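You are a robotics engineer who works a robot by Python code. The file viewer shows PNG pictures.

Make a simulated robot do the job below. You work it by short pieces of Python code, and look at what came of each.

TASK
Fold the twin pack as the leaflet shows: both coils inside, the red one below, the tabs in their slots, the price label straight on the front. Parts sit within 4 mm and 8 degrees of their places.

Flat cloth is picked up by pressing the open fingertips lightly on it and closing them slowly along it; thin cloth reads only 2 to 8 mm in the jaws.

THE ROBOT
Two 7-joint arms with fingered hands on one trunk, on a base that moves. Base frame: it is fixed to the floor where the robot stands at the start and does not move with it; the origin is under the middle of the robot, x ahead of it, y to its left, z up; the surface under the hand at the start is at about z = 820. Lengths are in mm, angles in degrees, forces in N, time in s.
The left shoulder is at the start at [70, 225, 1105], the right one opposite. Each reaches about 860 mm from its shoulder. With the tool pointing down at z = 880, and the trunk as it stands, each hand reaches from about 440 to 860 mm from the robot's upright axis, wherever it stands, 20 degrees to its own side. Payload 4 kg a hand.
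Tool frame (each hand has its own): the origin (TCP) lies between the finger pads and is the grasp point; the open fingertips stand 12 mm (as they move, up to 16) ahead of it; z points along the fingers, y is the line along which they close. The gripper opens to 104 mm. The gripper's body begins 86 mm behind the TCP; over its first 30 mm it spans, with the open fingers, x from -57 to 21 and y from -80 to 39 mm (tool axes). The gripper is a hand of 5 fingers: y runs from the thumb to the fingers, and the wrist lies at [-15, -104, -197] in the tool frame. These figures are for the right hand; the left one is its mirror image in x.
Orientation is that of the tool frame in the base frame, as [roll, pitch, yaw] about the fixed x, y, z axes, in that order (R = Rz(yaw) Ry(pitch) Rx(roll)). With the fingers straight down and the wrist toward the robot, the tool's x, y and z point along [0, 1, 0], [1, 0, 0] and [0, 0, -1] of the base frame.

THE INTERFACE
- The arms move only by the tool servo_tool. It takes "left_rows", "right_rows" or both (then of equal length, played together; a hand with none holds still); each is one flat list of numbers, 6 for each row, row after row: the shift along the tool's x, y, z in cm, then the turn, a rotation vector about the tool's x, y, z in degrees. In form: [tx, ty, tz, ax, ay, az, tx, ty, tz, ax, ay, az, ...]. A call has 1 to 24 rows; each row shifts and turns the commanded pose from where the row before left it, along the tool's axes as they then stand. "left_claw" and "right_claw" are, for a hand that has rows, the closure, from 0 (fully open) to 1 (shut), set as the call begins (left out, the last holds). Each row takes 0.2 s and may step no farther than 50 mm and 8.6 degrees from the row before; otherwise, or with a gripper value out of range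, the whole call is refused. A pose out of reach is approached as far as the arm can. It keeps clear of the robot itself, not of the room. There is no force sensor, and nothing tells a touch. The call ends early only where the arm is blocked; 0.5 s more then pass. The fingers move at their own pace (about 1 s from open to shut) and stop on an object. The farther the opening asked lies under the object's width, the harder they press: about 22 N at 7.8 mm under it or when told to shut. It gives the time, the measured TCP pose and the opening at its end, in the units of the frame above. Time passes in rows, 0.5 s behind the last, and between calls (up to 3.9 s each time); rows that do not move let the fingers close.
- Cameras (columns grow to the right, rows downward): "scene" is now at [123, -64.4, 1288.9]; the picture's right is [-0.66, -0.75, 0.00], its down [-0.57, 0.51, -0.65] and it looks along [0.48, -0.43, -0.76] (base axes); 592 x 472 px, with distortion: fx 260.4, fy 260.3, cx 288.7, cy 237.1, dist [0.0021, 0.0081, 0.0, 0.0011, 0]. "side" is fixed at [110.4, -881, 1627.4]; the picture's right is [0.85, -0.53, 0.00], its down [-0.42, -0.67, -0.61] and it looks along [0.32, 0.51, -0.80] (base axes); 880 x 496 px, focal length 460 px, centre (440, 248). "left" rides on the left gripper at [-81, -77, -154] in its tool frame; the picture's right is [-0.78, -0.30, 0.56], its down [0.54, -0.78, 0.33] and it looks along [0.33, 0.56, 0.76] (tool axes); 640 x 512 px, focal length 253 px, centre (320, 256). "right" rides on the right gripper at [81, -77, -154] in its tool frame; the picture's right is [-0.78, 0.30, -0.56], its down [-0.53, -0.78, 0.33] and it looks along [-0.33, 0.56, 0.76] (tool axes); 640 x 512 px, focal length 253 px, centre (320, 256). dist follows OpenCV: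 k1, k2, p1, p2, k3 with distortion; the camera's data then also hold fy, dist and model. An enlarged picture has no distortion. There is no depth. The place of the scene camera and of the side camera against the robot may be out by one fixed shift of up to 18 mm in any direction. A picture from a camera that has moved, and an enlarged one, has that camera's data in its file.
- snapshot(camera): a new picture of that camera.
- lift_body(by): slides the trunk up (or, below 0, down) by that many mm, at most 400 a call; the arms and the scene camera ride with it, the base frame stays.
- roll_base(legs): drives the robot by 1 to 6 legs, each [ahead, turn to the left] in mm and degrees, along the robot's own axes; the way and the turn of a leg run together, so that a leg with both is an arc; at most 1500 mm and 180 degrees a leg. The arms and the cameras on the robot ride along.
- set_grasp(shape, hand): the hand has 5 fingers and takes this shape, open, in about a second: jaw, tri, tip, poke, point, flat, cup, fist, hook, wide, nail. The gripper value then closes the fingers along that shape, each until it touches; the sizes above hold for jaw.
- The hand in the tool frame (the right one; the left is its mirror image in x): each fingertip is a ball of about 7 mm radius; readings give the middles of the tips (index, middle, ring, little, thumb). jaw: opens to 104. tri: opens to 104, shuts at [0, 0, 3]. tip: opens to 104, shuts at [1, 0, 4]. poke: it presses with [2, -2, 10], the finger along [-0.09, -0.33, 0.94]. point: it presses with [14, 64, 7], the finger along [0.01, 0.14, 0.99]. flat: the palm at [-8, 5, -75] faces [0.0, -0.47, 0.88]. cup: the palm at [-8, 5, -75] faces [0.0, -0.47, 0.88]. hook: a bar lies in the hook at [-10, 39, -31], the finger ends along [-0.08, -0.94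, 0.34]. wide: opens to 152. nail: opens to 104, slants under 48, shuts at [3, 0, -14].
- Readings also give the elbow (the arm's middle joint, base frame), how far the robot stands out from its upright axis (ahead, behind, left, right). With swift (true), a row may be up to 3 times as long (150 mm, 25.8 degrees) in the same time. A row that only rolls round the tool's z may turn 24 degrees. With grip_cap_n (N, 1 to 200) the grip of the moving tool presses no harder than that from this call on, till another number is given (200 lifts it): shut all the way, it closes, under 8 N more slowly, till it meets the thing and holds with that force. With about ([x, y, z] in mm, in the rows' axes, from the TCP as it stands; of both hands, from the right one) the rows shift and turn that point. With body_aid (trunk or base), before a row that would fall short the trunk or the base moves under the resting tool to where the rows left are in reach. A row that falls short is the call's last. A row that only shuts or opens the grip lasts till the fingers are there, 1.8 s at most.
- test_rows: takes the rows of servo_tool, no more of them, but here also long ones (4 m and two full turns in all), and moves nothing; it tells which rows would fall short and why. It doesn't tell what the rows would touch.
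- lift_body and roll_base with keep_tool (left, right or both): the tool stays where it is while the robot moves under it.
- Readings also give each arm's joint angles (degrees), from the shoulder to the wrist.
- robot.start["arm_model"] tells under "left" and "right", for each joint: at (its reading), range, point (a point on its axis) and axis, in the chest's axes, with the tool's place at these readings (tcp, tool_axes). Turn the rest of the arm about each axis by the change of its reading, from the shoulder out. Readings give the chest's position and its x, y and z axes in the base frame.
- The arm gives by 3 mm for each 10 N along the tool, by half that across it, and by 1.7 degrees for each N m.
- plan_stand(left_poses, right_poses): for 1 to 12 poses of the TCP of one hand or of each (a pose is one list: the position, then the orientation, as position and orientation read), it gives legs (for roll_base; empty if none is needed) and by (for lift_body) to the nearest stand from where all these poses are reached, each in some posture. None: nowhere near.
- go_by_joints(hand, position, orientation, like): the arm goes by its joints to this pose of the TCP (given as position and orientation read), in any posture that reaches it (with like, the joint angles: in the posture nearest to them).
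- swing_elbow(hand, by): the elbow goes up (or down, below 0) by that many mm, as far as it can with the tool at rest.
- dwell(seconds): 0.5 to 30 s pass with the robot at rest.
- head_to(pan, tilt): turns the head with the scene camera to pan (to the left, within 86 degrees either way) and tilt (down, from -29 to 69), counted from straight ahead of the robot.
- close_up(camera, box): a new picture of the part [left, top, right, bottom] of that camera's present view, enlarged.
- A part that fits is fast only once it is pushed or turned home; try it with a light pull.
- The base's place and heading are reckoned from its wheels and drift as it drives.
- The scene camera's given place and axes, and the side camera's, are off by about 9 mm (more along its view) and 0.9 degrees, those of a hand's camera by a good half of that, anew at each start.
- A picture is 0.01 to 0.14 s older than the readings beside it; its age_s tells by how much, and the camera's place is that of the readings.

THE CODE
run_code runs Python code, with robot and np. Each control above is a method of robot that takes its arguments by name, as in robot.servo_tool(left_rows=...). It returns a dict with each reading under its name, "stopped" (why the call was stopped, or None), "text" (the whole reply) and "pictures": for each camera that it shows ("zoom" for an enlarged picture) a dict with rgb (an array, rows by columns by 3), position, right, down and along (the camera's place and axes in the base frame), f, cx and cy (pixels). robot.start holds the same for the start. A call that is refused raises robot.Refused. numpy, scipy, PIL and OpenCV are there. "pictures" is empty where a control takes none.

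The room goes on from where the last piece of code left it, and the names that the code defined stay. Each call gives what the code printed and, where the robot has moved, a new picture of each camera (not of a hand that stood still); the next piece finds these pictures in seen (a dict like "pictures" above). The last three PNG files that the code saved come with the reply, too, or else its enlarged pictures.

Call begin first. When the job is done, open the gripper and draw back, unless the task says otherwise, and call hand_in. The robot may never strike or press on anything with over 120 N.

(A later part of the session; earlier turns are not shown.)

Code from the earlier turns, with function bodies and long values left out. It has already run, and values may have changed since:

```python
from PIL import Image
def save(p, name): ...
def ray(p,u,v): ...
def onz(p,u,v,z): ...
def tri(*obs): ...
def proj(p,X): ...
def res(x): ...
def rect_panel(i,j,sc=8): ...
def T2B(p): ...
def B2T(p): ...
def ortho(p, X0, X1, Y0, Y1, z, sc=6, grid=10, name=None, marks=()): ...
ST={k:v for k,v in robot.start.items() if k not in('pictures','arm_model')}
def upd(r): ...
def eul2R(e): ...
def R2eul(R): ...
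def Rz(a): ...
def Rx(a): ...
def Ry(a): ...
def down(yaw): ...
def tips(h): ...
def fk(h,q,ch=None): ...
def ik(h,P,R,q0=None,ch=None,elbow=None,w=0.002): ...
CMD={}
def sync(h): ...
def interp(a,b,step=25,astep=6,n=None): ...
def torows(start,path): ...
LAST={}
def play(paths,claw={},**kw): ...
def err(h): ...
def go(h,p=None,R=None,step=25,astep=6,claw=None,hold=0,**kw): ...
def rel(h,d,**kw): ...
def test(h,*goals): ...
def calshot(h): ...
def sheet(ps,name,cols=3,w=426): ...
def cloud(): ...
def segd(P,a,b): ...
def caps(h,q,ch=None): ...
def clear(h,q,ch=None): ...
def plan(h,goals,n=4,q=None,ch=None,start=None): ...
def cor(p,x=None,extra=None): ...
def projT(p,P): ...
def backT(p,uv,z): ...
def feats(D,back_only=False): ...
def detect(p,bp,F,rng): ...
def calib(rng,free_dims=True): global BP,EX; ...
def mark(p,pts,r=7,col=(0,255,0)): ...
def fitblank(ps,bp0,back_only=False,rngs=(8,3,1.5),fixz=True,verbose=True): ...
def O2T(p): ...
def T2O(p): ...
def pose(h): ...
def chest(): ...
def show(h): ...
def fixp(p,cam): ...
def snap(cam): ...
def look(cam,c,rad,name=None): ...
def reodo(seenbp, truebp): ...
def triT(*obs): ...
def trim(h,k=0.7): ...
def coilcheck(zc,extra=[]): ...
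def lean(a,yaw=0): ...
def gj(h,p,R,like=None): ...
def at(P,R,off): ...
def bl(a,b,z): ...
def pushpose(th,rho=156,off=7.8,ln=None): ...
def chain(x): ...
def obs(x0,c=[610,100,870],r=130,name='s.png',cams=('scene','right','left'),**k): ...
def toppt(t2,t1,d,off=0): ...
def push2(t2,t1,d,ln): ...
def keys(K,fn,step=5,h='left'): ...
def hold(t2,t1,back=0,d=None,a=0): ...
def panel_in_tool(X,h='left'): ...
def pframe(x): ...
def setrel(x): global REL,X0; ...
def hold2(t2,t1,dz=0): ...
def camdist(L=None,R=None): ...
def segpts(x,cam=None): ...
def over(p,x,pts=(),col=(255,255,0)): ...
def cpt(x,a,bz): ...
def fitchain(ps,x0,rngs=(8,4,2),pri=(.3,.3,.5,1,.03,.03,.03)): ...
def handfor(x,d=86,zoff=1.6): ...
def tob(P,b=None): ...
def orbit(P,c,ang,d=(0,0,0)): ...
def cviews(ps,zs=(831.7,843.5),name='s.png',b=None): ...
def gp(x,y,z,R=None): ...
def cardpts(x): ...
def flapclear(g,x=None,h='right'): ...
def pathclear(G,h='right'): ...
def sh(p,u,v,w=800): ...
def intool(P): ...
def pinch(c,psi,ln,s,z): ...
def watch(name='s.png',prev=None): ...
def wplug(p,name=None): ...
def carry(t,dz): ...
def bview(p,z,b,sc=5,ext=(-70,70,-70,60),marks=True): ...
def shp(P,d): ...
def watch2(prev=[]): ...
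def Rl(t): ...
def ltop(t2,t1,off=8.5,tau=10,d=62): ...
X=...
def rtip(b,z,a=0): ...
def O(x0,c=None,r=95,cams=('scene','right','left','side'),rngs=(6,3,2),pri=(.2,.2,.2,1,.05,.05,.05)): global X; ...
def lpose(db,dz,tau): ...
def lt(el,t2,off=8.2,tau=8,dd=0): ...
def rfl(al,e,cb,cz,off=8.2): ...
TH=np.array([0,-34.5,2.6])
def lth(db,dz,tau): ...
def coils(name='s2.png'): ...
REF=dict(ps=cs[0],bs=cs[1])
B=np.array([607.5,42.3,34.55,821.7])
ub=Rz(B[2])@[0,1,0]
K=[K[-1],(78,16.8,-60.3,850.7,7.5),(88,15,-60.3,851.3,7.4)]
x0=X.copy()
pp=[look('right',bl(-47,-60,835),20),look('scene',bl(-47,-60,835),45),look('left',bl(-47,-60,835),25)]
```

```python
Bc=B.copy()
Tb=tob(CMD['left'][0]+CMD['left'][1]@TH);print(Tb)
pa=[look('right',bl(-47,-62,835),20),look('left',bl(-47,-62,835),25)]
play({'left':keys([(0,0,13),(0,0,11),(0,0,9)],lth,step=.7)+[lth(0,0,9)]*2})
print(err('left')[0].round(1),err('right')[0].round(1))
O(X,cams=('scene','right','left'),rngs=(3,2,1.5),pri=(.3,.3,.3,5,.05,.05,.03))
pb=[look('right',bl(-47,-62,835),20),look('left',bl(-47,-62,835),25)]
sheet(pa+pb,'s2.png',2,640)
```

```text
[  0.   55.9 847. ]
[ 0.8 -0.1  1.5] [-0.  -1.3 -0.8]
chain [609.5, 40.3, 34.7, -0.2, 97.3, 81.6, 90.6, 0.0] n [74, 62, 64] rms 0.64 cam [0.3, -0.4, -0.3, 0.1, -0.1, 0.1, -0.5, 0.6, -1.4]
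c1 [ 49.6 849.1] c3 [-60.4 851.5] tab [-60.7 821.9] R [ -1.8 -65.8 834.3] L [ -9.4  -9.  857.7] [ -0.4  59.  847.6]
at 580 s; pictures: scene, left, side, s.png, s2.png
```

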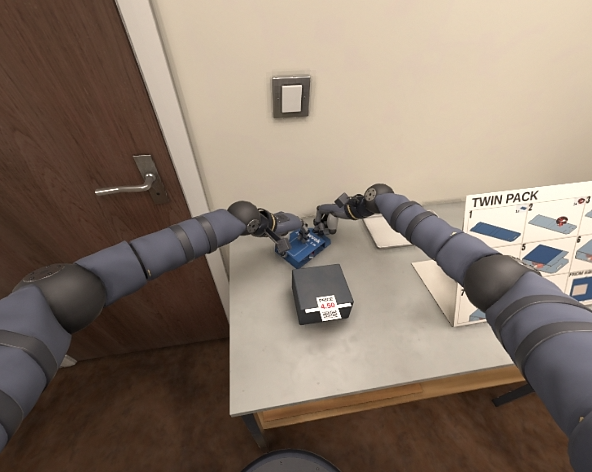

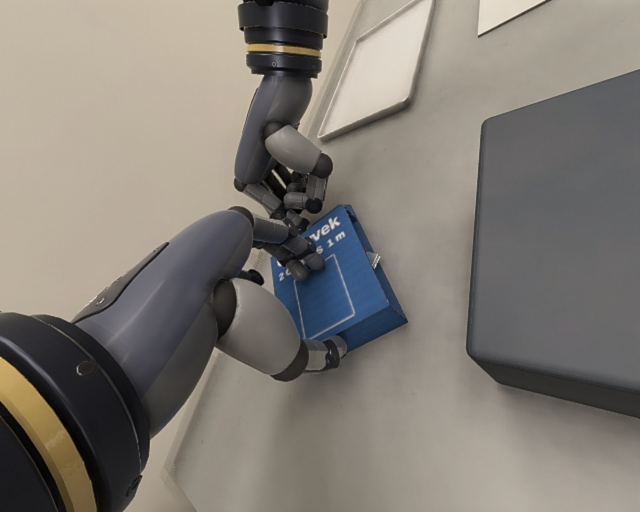

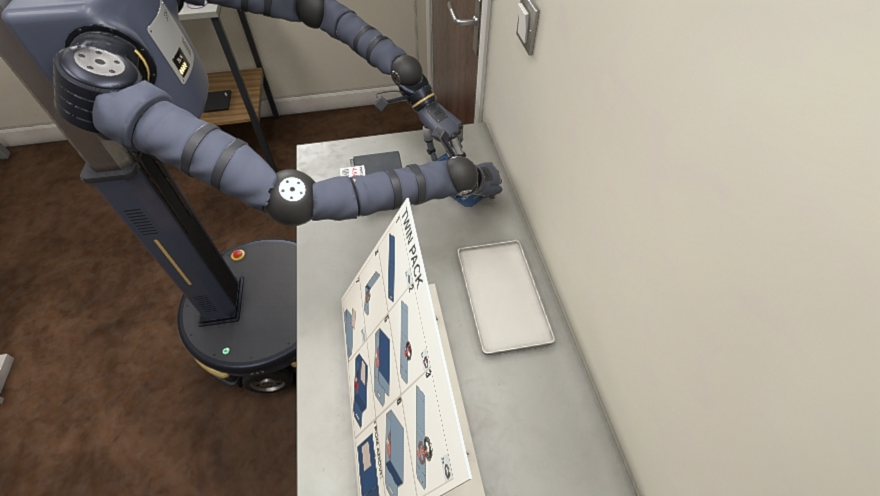

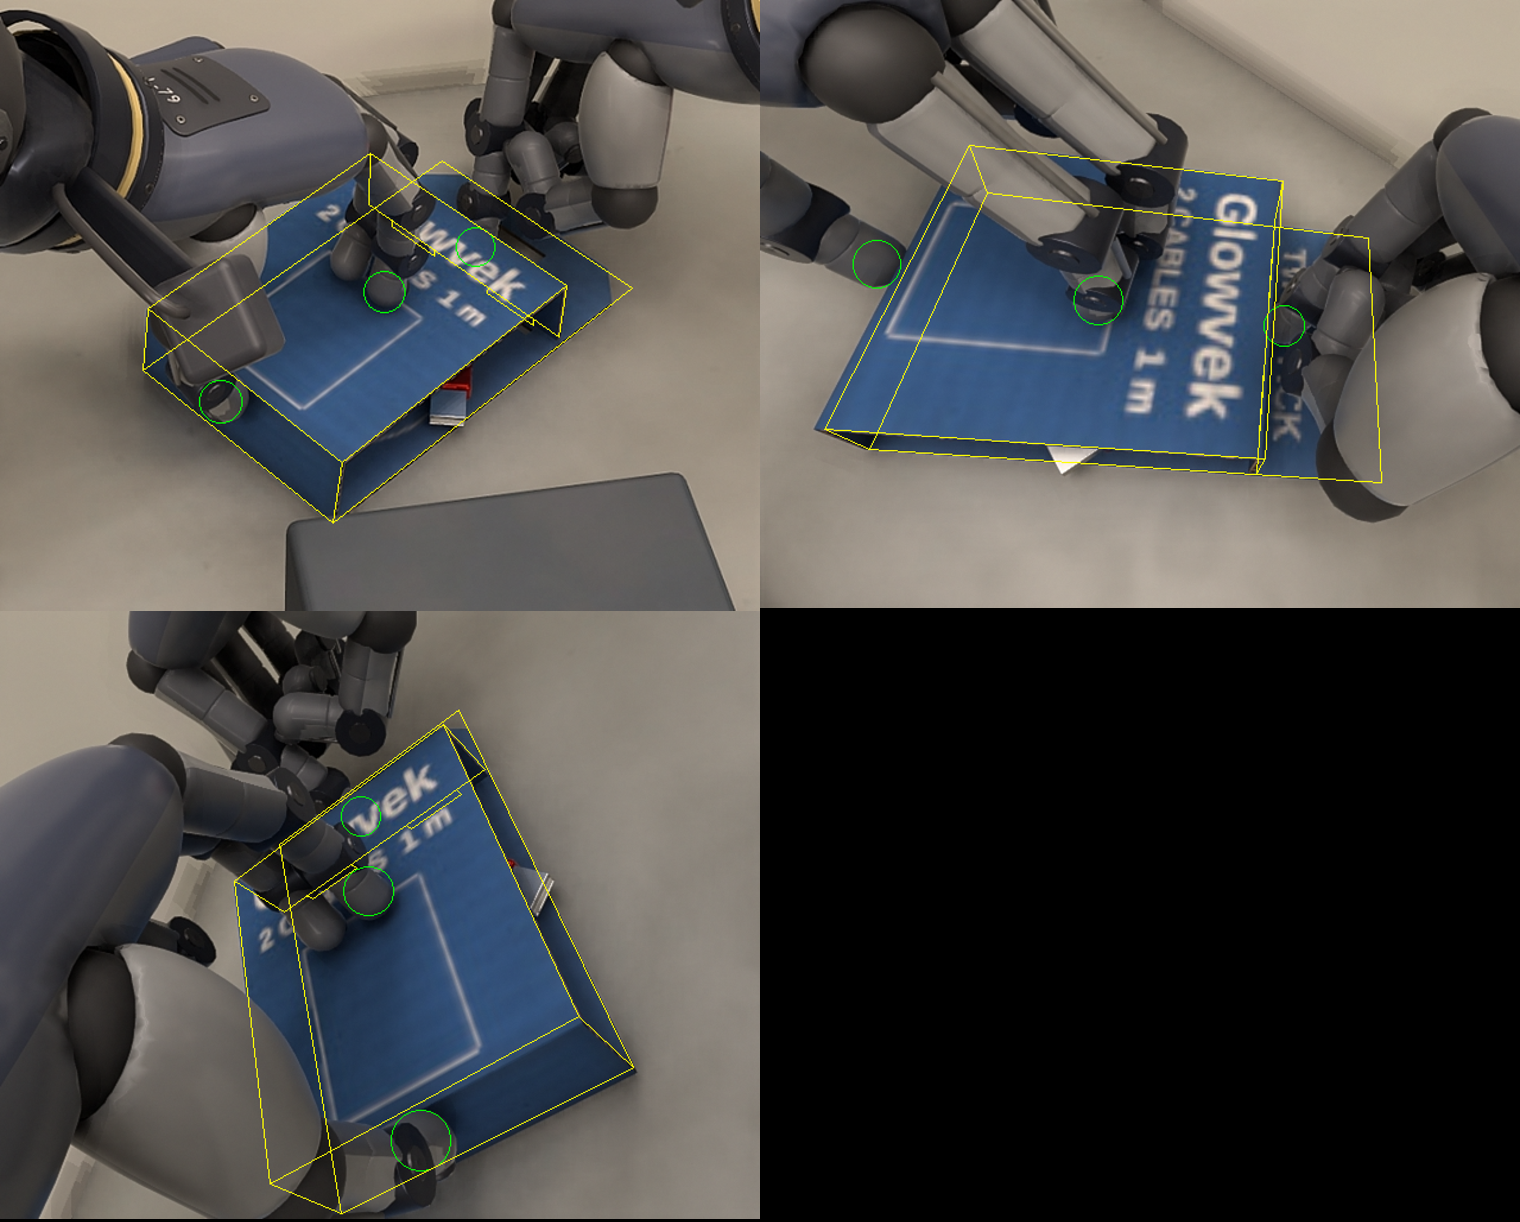

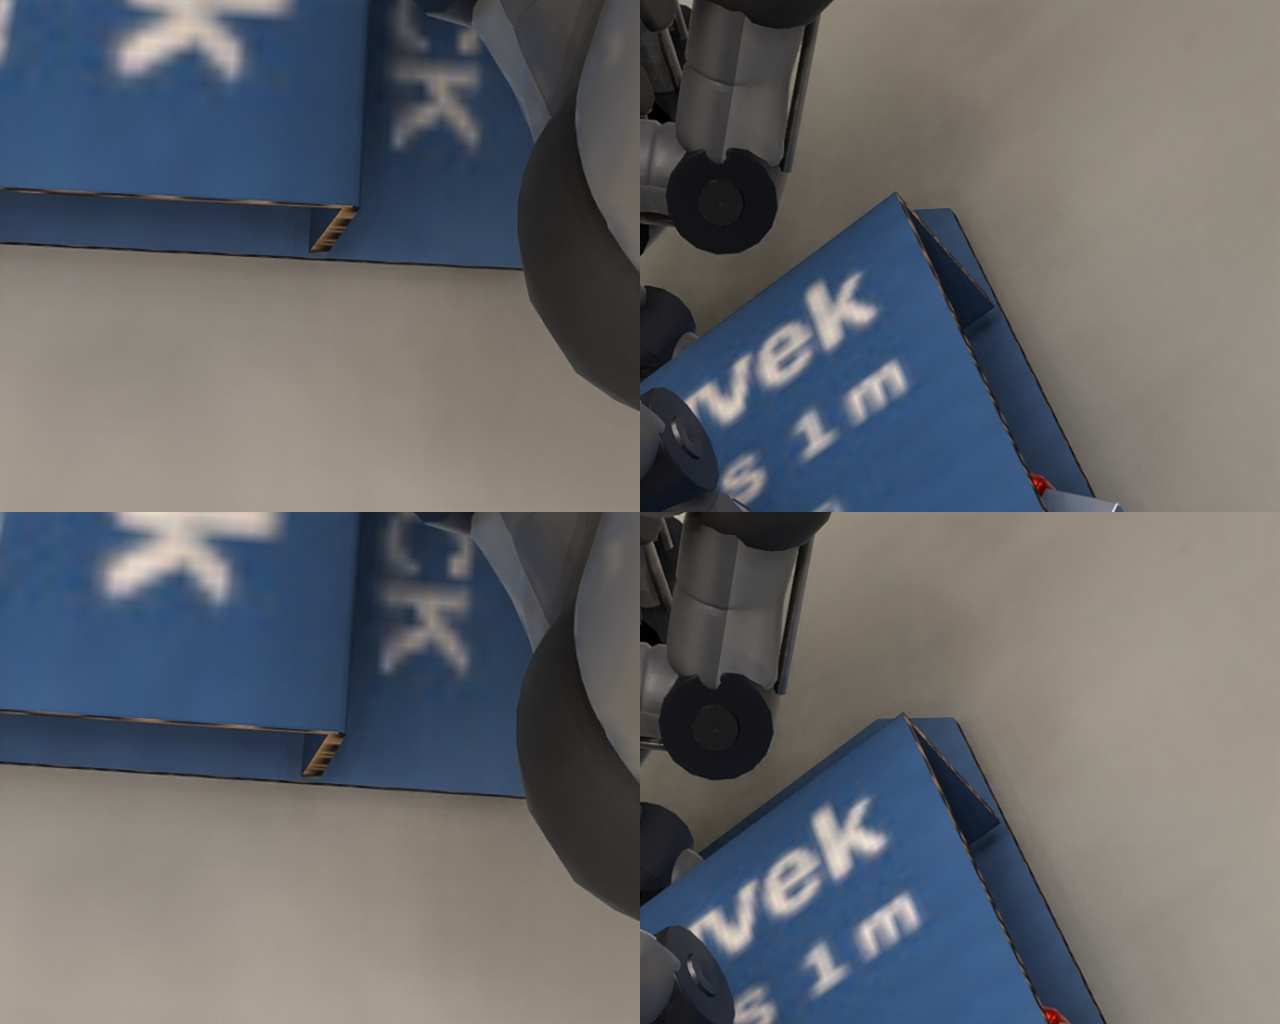

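```python
pr=look('right',bl(-35,-68,825),32)
b=np.r_[X[:2]+LAST['ps'][1]['dd'][:2],X[2]]
ex=(-55,-15,-90,-45)
ims=[bview(ps_,821.7,b_,sc=12,ext=ex,marks=False) for ps_,b_ in zip(REF['ps'],REF['bs'])]+[bview(pr,z,b,sc=12,ext=ex,marks=False) for z in(821.7,824.8)]
sheet(ims,'s2.png',2,540)
print(cor(pr)['position'],tob(B2T(cor(pr)['position']),X))
```

```text
[ 525.  -243.7 1000.7] [ -70.5  -45.7 1000.7]
at 580 s; pictures: s2.png
```

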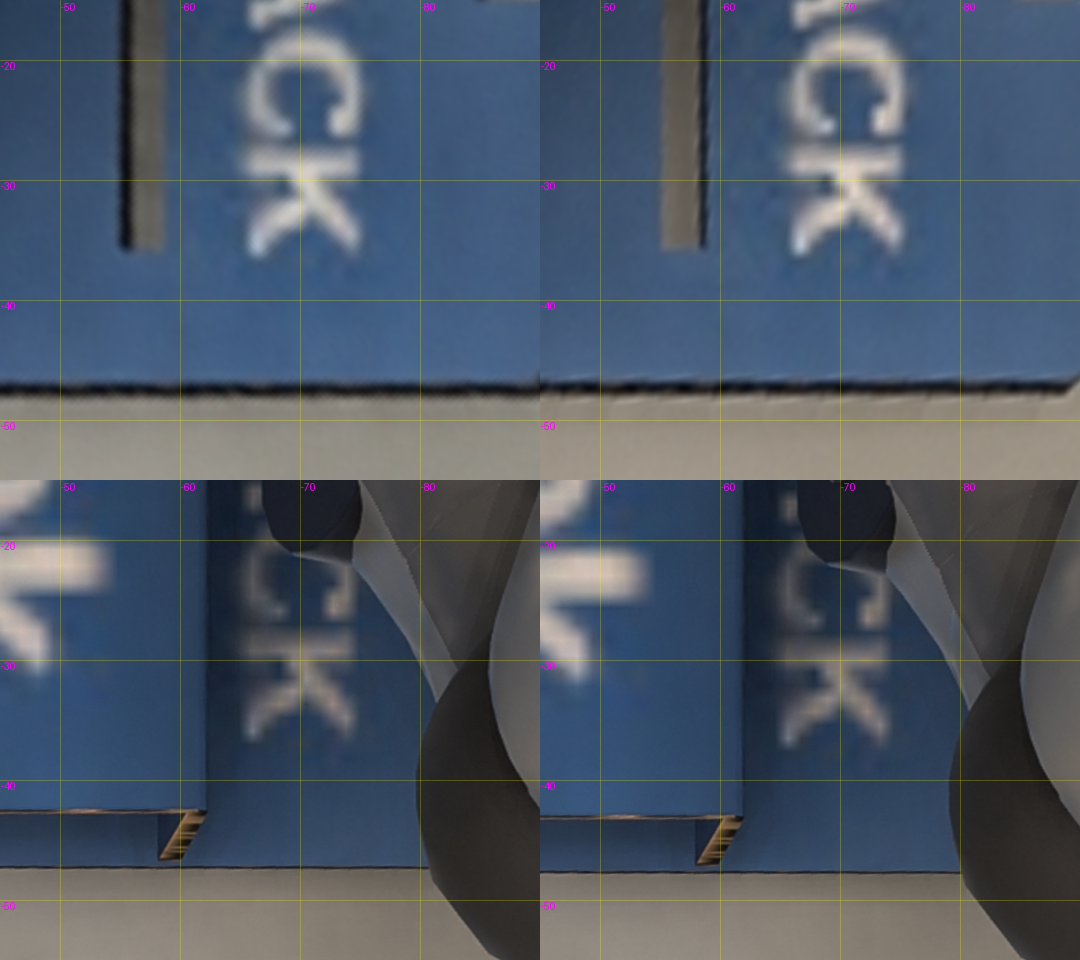

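```python
ub=Rz(X[2])@[0,1,0]
go('left',*lth(0,0,10.3),step=.7,astep=1)
def flapfoot():
    pr=look('right',bl(-35,-66,825),32);return bview(pr,824,b,sc=12,ext=(-52,-25,-80,-48),marks=False),look('left',bl(-47,-62,835),25)
ims=[];jm=[]
for k in range(3):
    rel('right',ub*.9,step=.45,hold=1)
    a_,b_=flapfoot();ims.append(a_);jm.append(b_)
    print(err('right')[0].round(1),tob(tips('right')[0],X).round(1),err('left')[0].round(1))
sheet(ims+jm,'s2.png',3,520)
```

```text
[ 0.1 -0.8  0.9] [ -1.6 -63.8 836.2] [-0.2 -0.8  2.5]
[-1.2  0.1 -0.2] [ -3.4 -61.3 835. ] [ 0.  -0.2  2. ]
[-0.5 -1.3  0.2] [ -4.9 -60.9 837.1] [-0.  -0.4  2.2]
at 583 s; pictures: scene, side, s2.png
```

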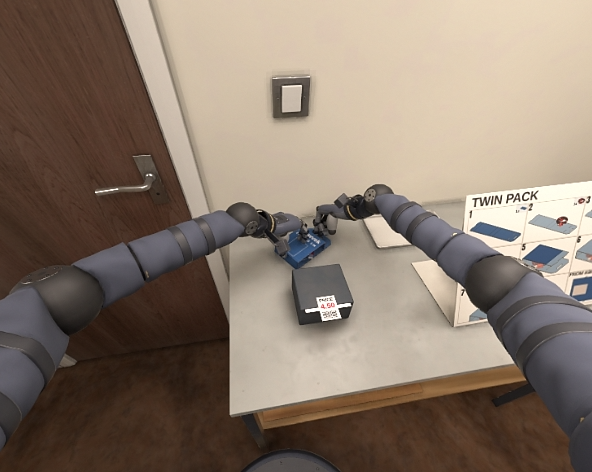

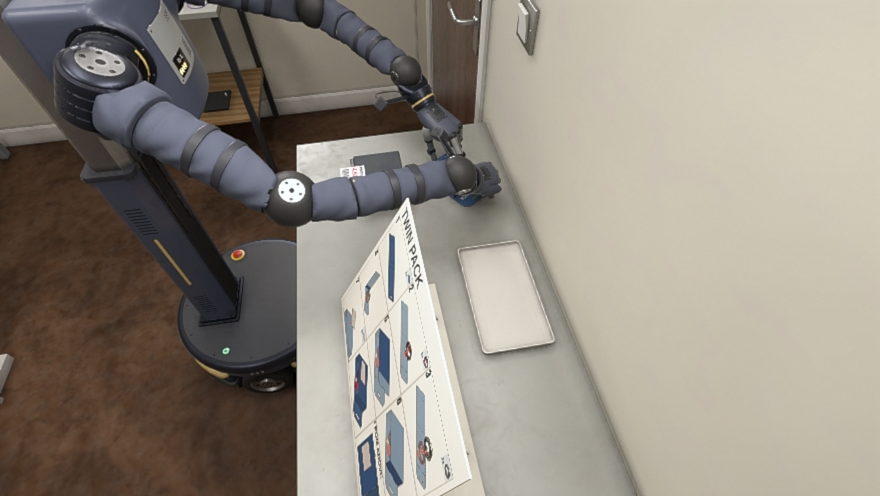

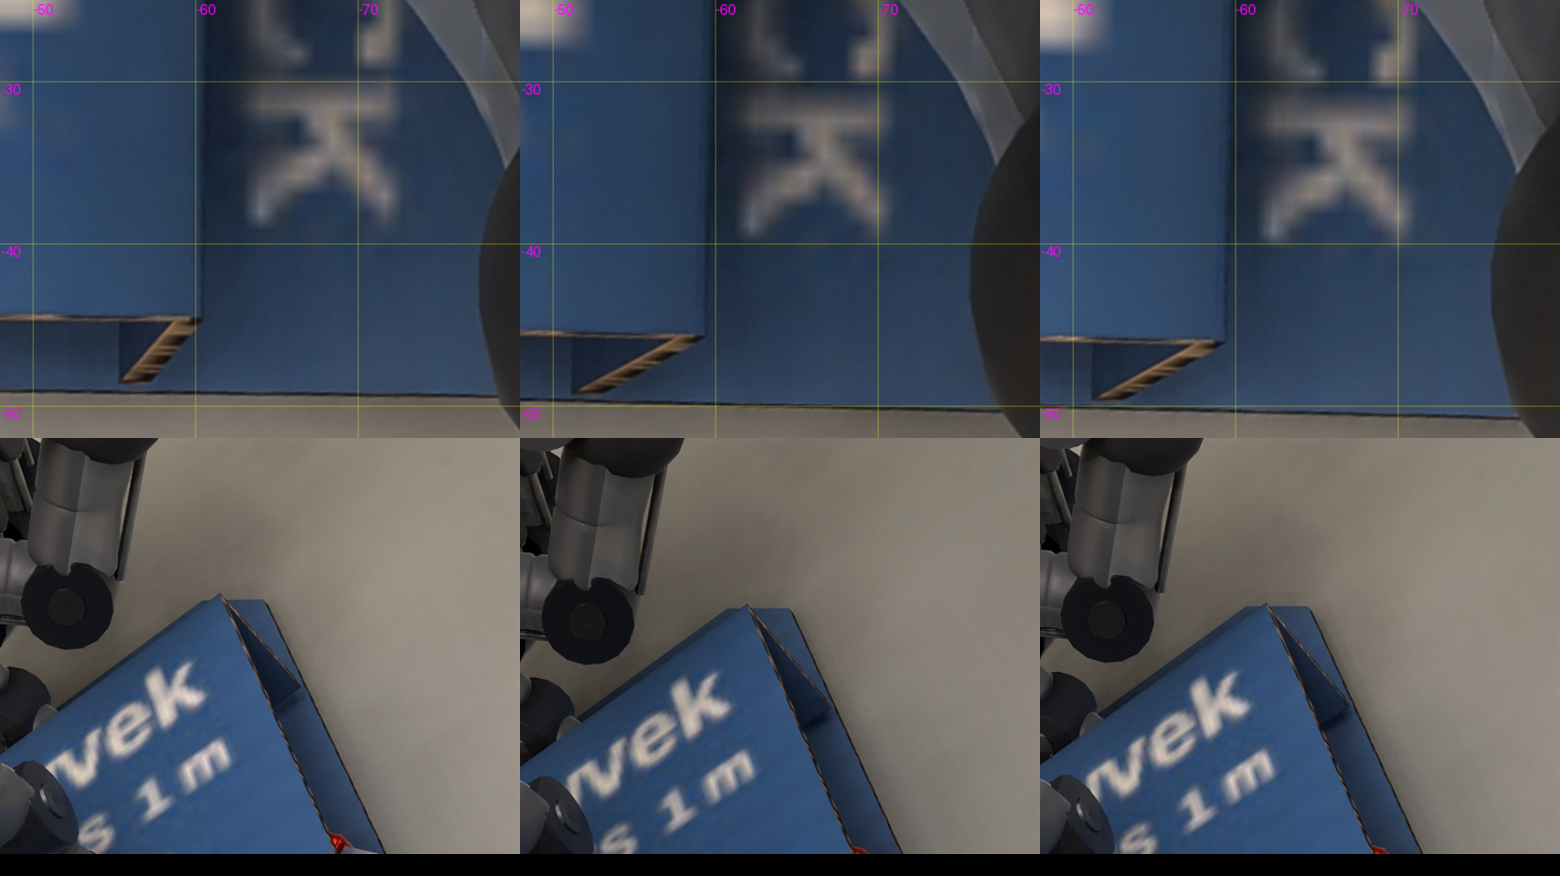

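```python
x0=X.copy();x0[:2]+=[-1.5,1.5];x0[4:7]=98,82,102
O(x0,cams=('scene','right','left'),rngs=(3,2,1.5),pri=(.3,.3,.3,5,.05,.05,.03))
p2=look('scene',bl(-47,-60,835),45)
def crop(p,c,r=70,k=5):
    u,v=projT(cor(p),c);return Image.fromarray(p['rgb']).crop((int(u-r),int(v-r),int(u+r),int(v+r))).resize((2*r*k,2*r*k),Image.BICUBIC)
sheet([crop(p,bl(-47,-60,833),45,7) for p in(pp[1],p2)],'s2.png',2,630)
```

```text
chain [607.4, 41.8, 33.3, -0.2, 99.4, 80.2, 108.6, -0.1] n [76, 57, 67] rms 0.64 cam [0.5, -1.0, 0.6, -0.3, -0.2, -0.2, -0.2, 1.2, -0.8]
c1 [ 48.6 848.9] c3 [-61.4 850. ] tab [-52.3 821.8] R [ -2.4 -63.5 837.1] L [ -9.2 -11.2 859.6] [ -0.7  55.3 847.4]
at 583 s; pictures: s.png, s2.png
```

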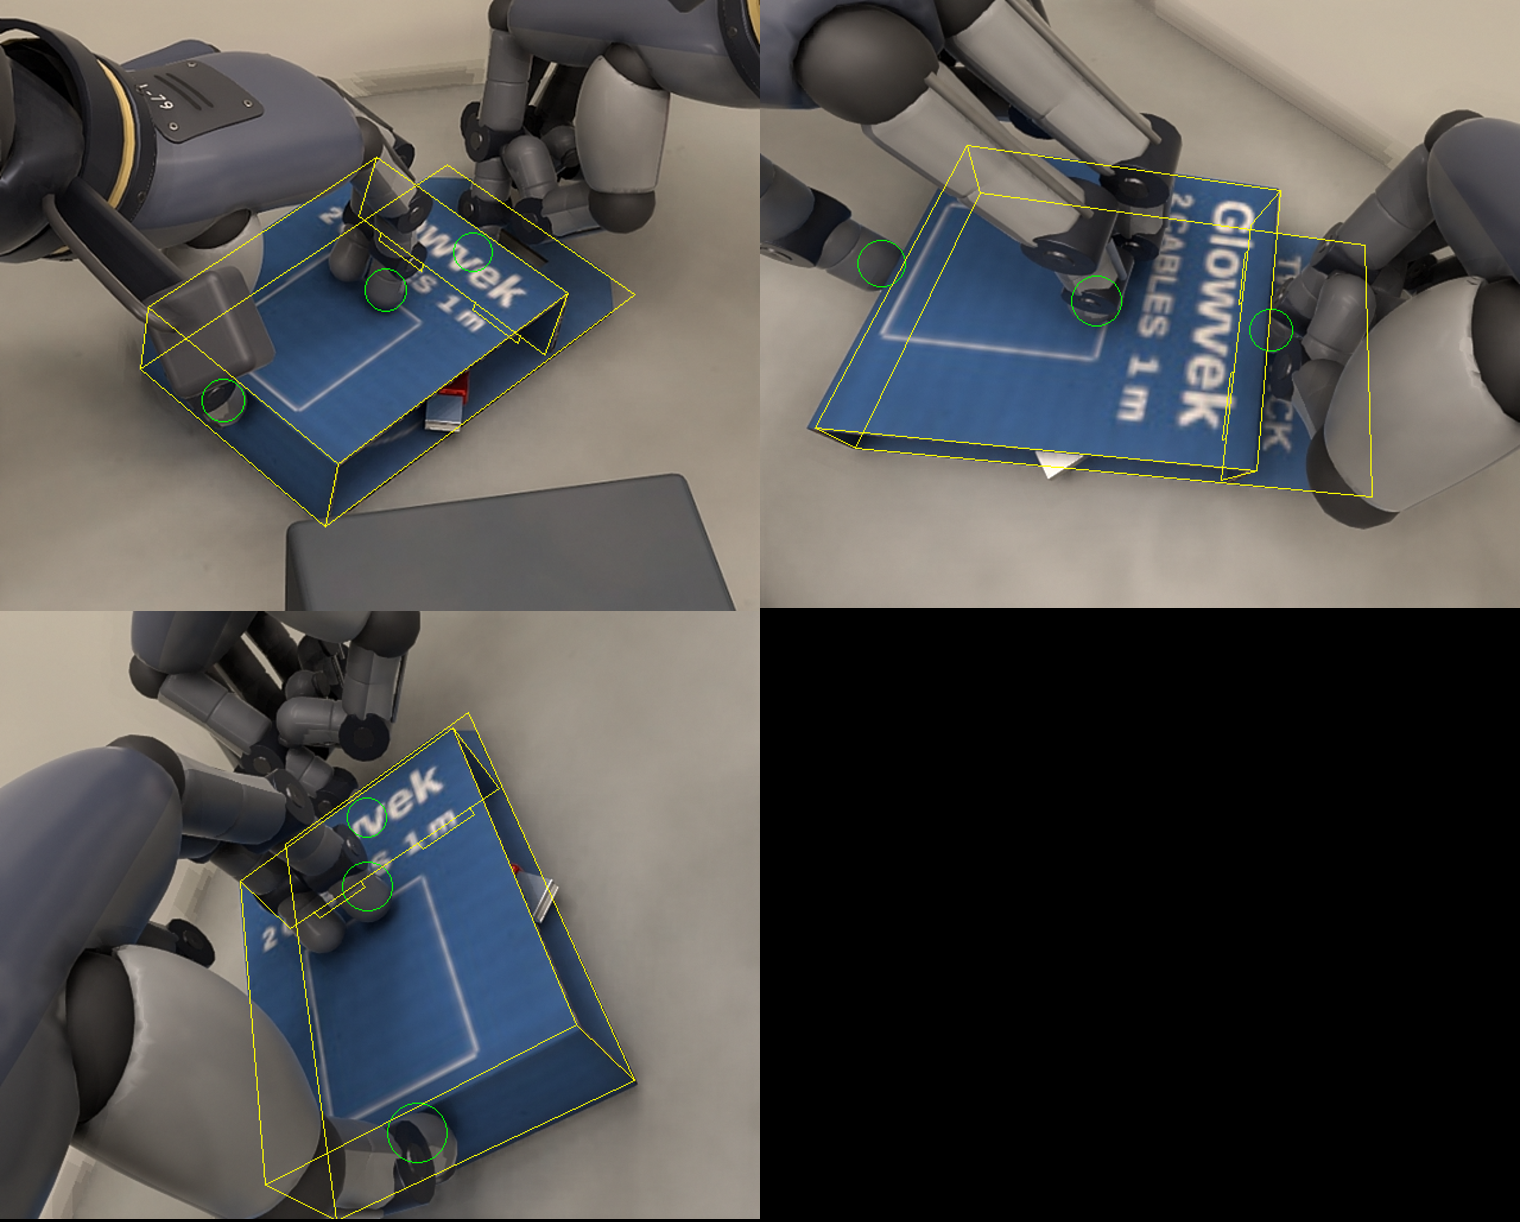

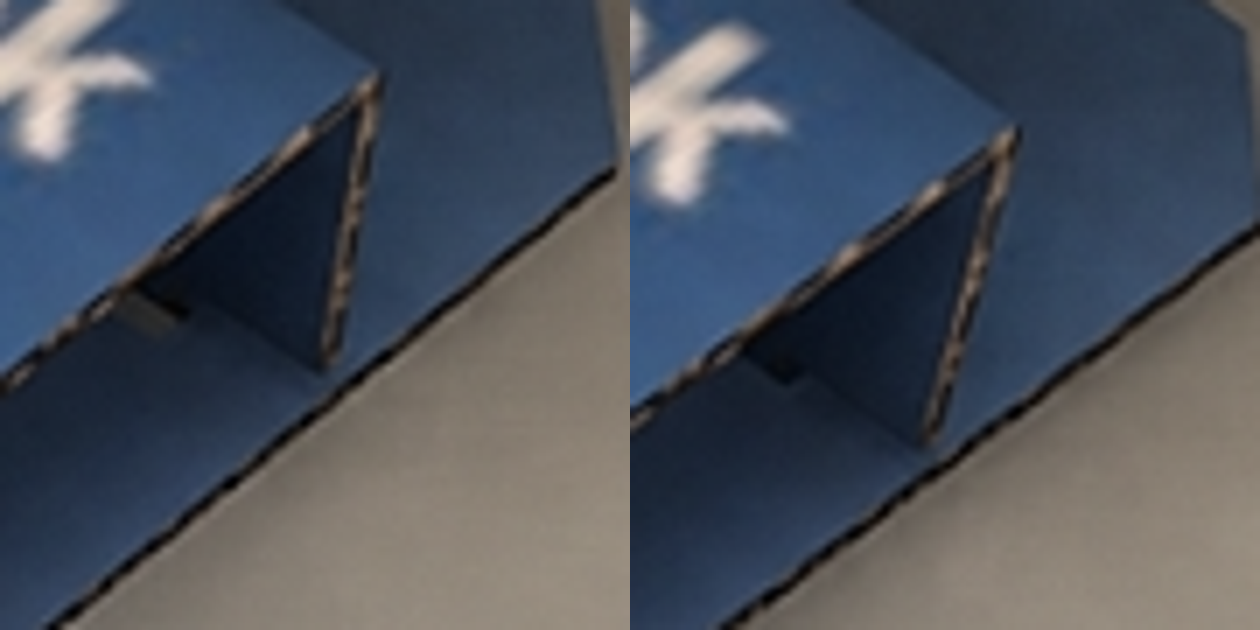

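```python
go('left',*lth(0,-.3,9),step=.5,astep=.6,hold=1)
ims=[];jm=[]
def sc_crop(): return crop(look('scene',bl(-47,-60,835),45),bl(-47,-60,833),45,6)
for k in range(4):
    if k: rel('right',-ub*.7+[0,0,-.6],step=.35,hold=1)
    a_,b_=flapfoot();ims.append(a_);jm.append(sc_crop())
    print(err('right')[0].round(1),tob(tips('right')[0],X).round(1),err('left')[0].round(1),tob(tips('left')[0],X).round(1))
sheet(ims+jm,'s2.png',4,400)
```

```text
[-0.8 -0.9 -0.2] [  1.9 -64.6 833.7] [0.6 2.  2.2] [ -7.3  -9.8 857.9]
[-1.3 -1.1 -0.3] [ -0.7 -64.9 834.4] [0.1 2.3 2.3] [ -7.5  -9.3 858. ]
[ 1.7 -0.9 -0. ] [  2.3 -66.6 834. ] [-0.   2.2  2.7] [ -7.6  -9.3 858.4]
[ 1.3 -0.5  0.4] [  3.2 -67.8 833.3] [-0.7  1.4  2. ] [ -8.6  -9.6 857.7]
at 588 s; pictures: scene, side, s2.png
```

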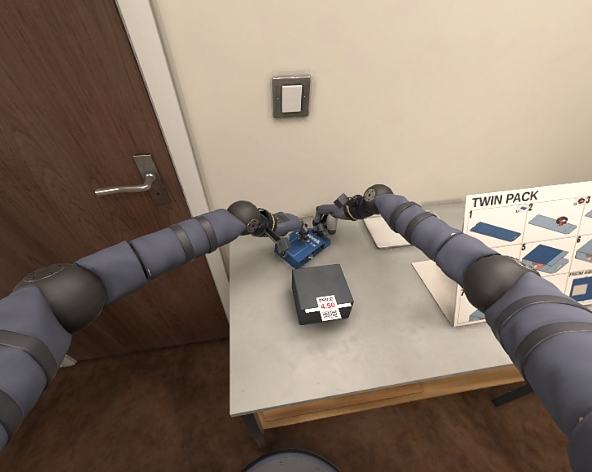

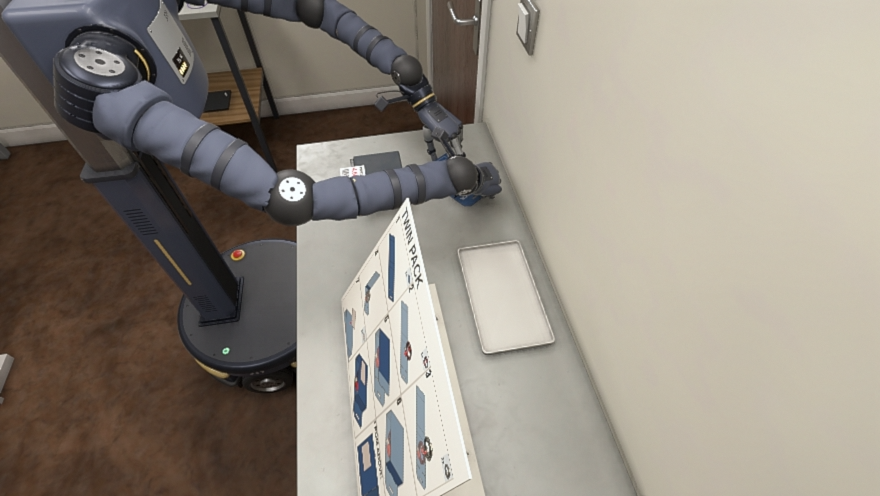

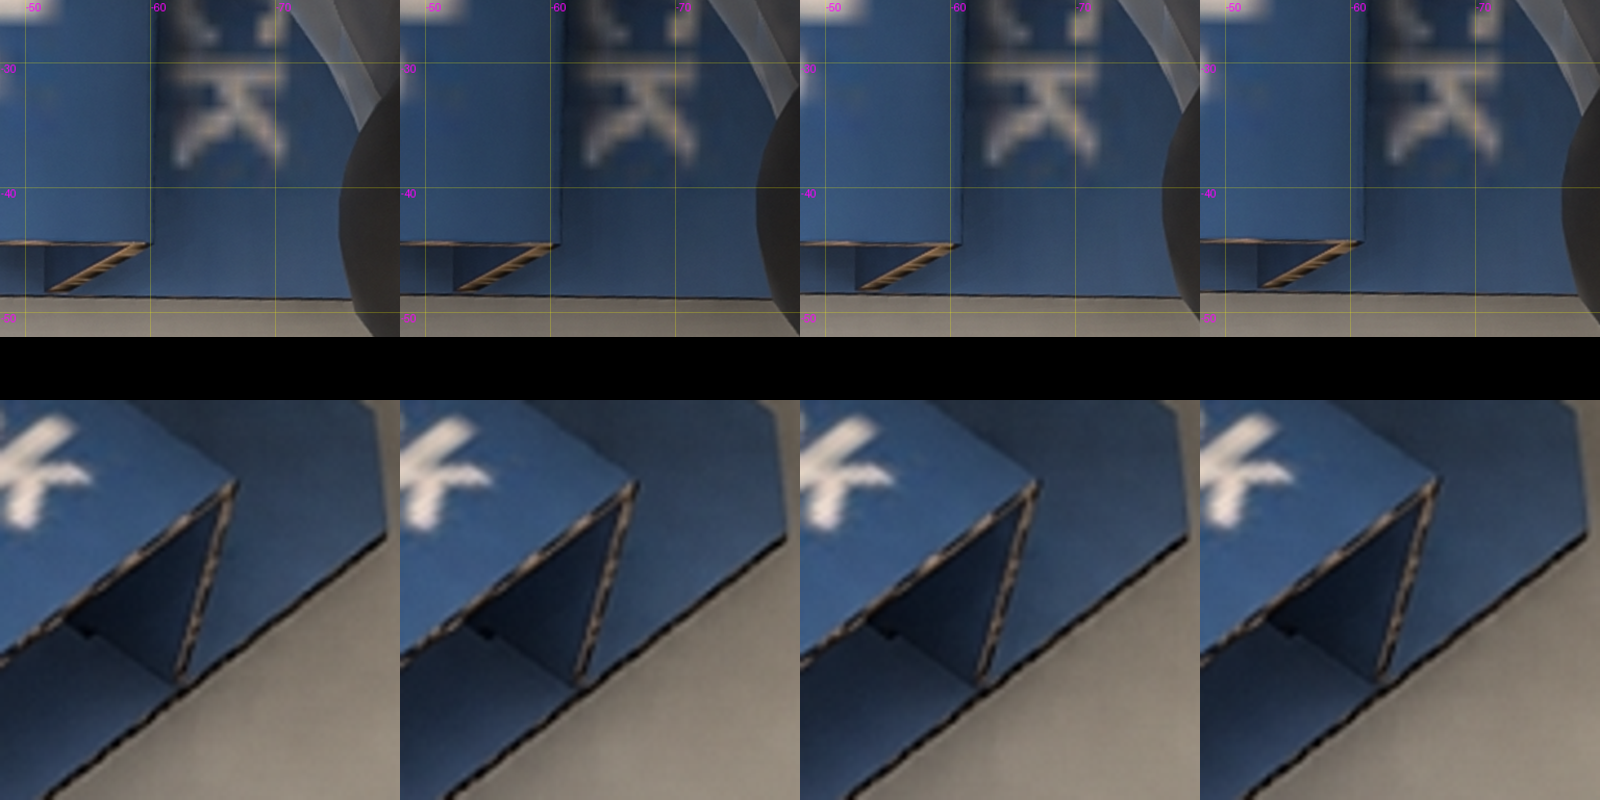

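```python
rel('right',-ub*5+[0,0,1],step=1)
play({'left':keys([(-.3,0,9),(4.5,.8,9)],lth,step=.6)+[lth(4.5,.8,9)]*2})
print(err('left')[0].round(1))
x0=X.copy();x0[4:7]=92,88,93
O(x0,cams=('scene','right','left'),rngs=(4,2,1.5),pri=(.3,.3,.3,5,.05,.05,.03))
a_,b_=flapfoot();sheet([a_,sc_crop()],'s2.png',2,500)
```

```text
[-0.3  0.3  1.4]
chain [607.2, 42.1, 34.3, -0.2, 100.3, 80.0, 104.2, -0.1] n [71, 60, 61] rms 0.56 cam [0.8, -0.5, 0.5, -0.1, -0.2, -0.4, -0.8, 0.6, -1.0]
c1 [ 48.1 848.9] c3 [-61.9 848.8] tab [-54.6 820.1] R [ -1.1 -72.1 834.8] L [ -9.1  -6.5 858.2] [ -0.2  60.5 848.7]
at 592 s; pictures: scene, right, left, side, s.png, s2.png
```

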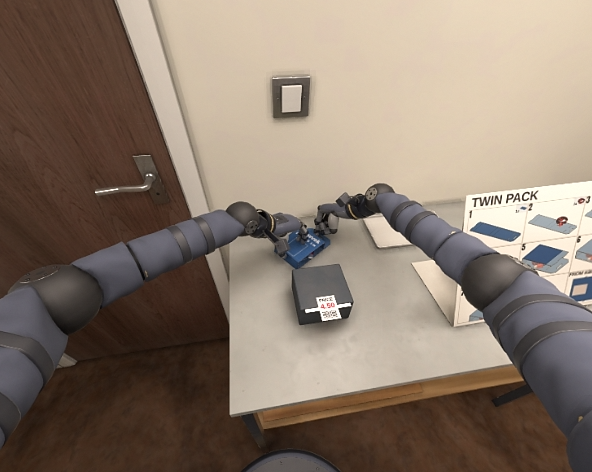

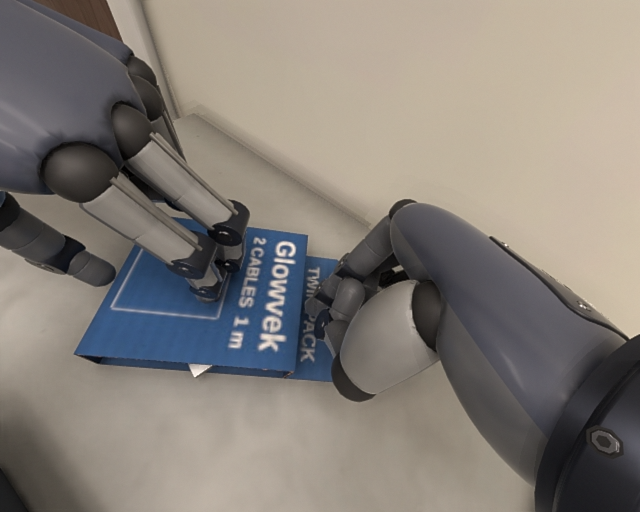

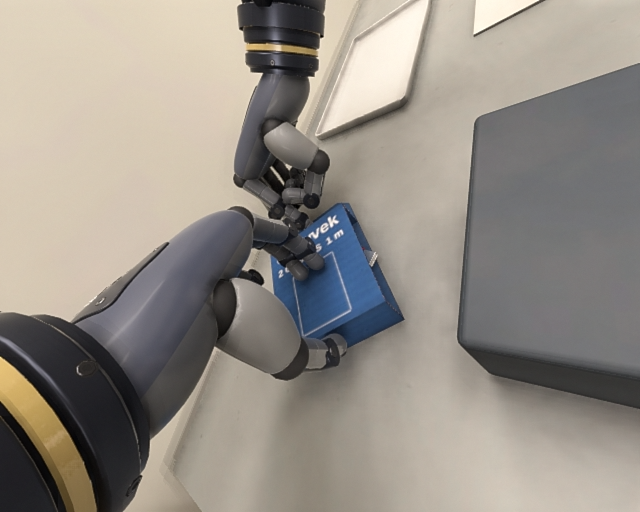

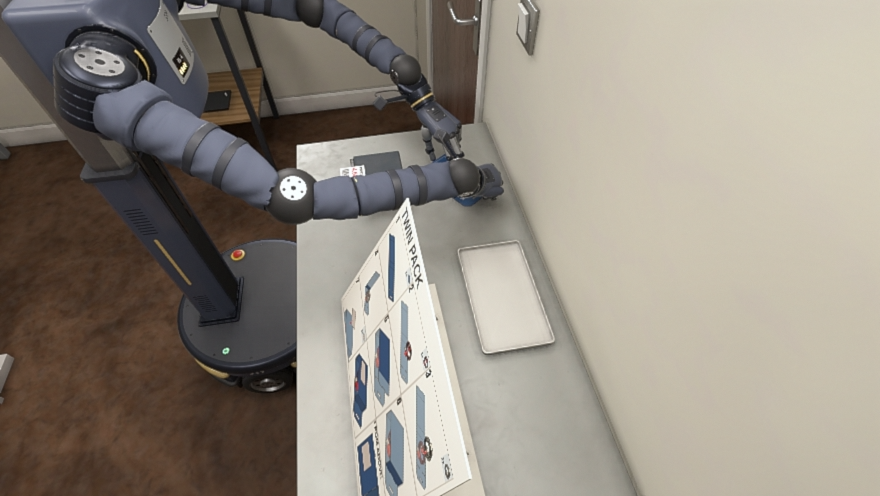

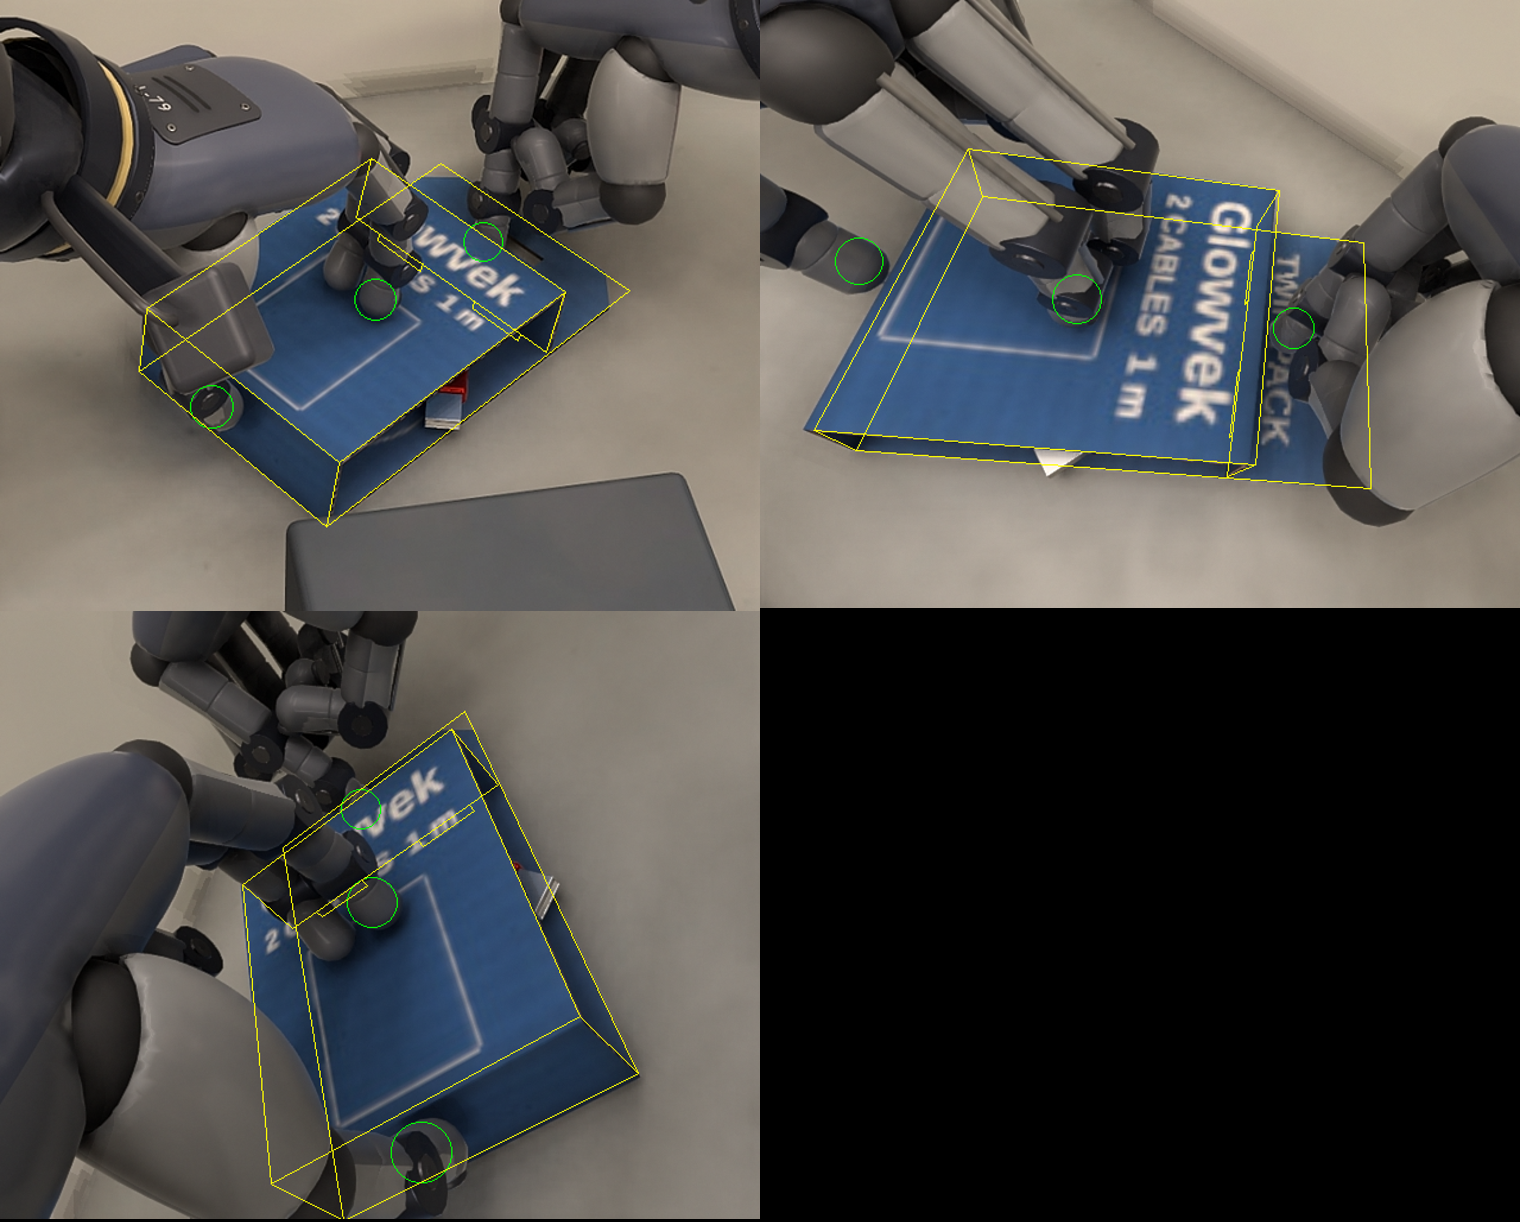

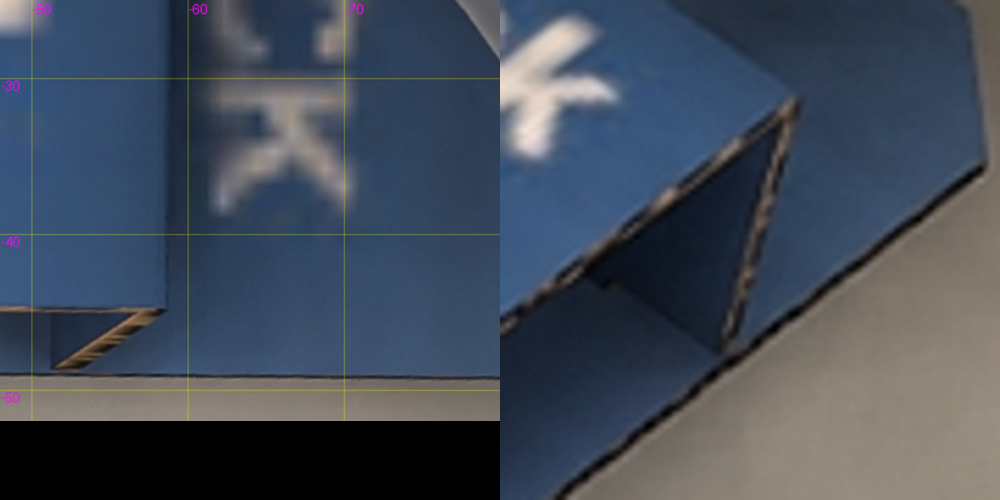

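```python
play({'left':keys([(4.5,.8,9),(7,4,10),(9,8,10)],lth,step=.7)+[lth(9,8,10)]*3})
O(X,cams=('scene','right','left'),rngs=(4,2,1.5),pri=(.3,.3,.3,5,.05,.05,.03))
a_,b_=flapfoot();sheet([a_,sc_crop()],'s2.png',2,500)
```

```text
chain [606.8, 43.3, 34.4, -0.1, 99.0, 81.2, 104.3, -0.1] n [77, 57, 60] rms 0.56 cam [0.5, -0.2, 0.4, -0.2, -0.2, -0.5, -0.3, 0.5, 0.3]
c1 [ 48.7 849.2] c3 [-61.3 849. ] tab [-53.9 820.3] R [ -1.4 -73.3 834.6] L [ -9.5  -2.  865.5] [ -0.5  64.8 855.2]
at 596 s; pictures: scene, left, side, s.png, s2.png
```

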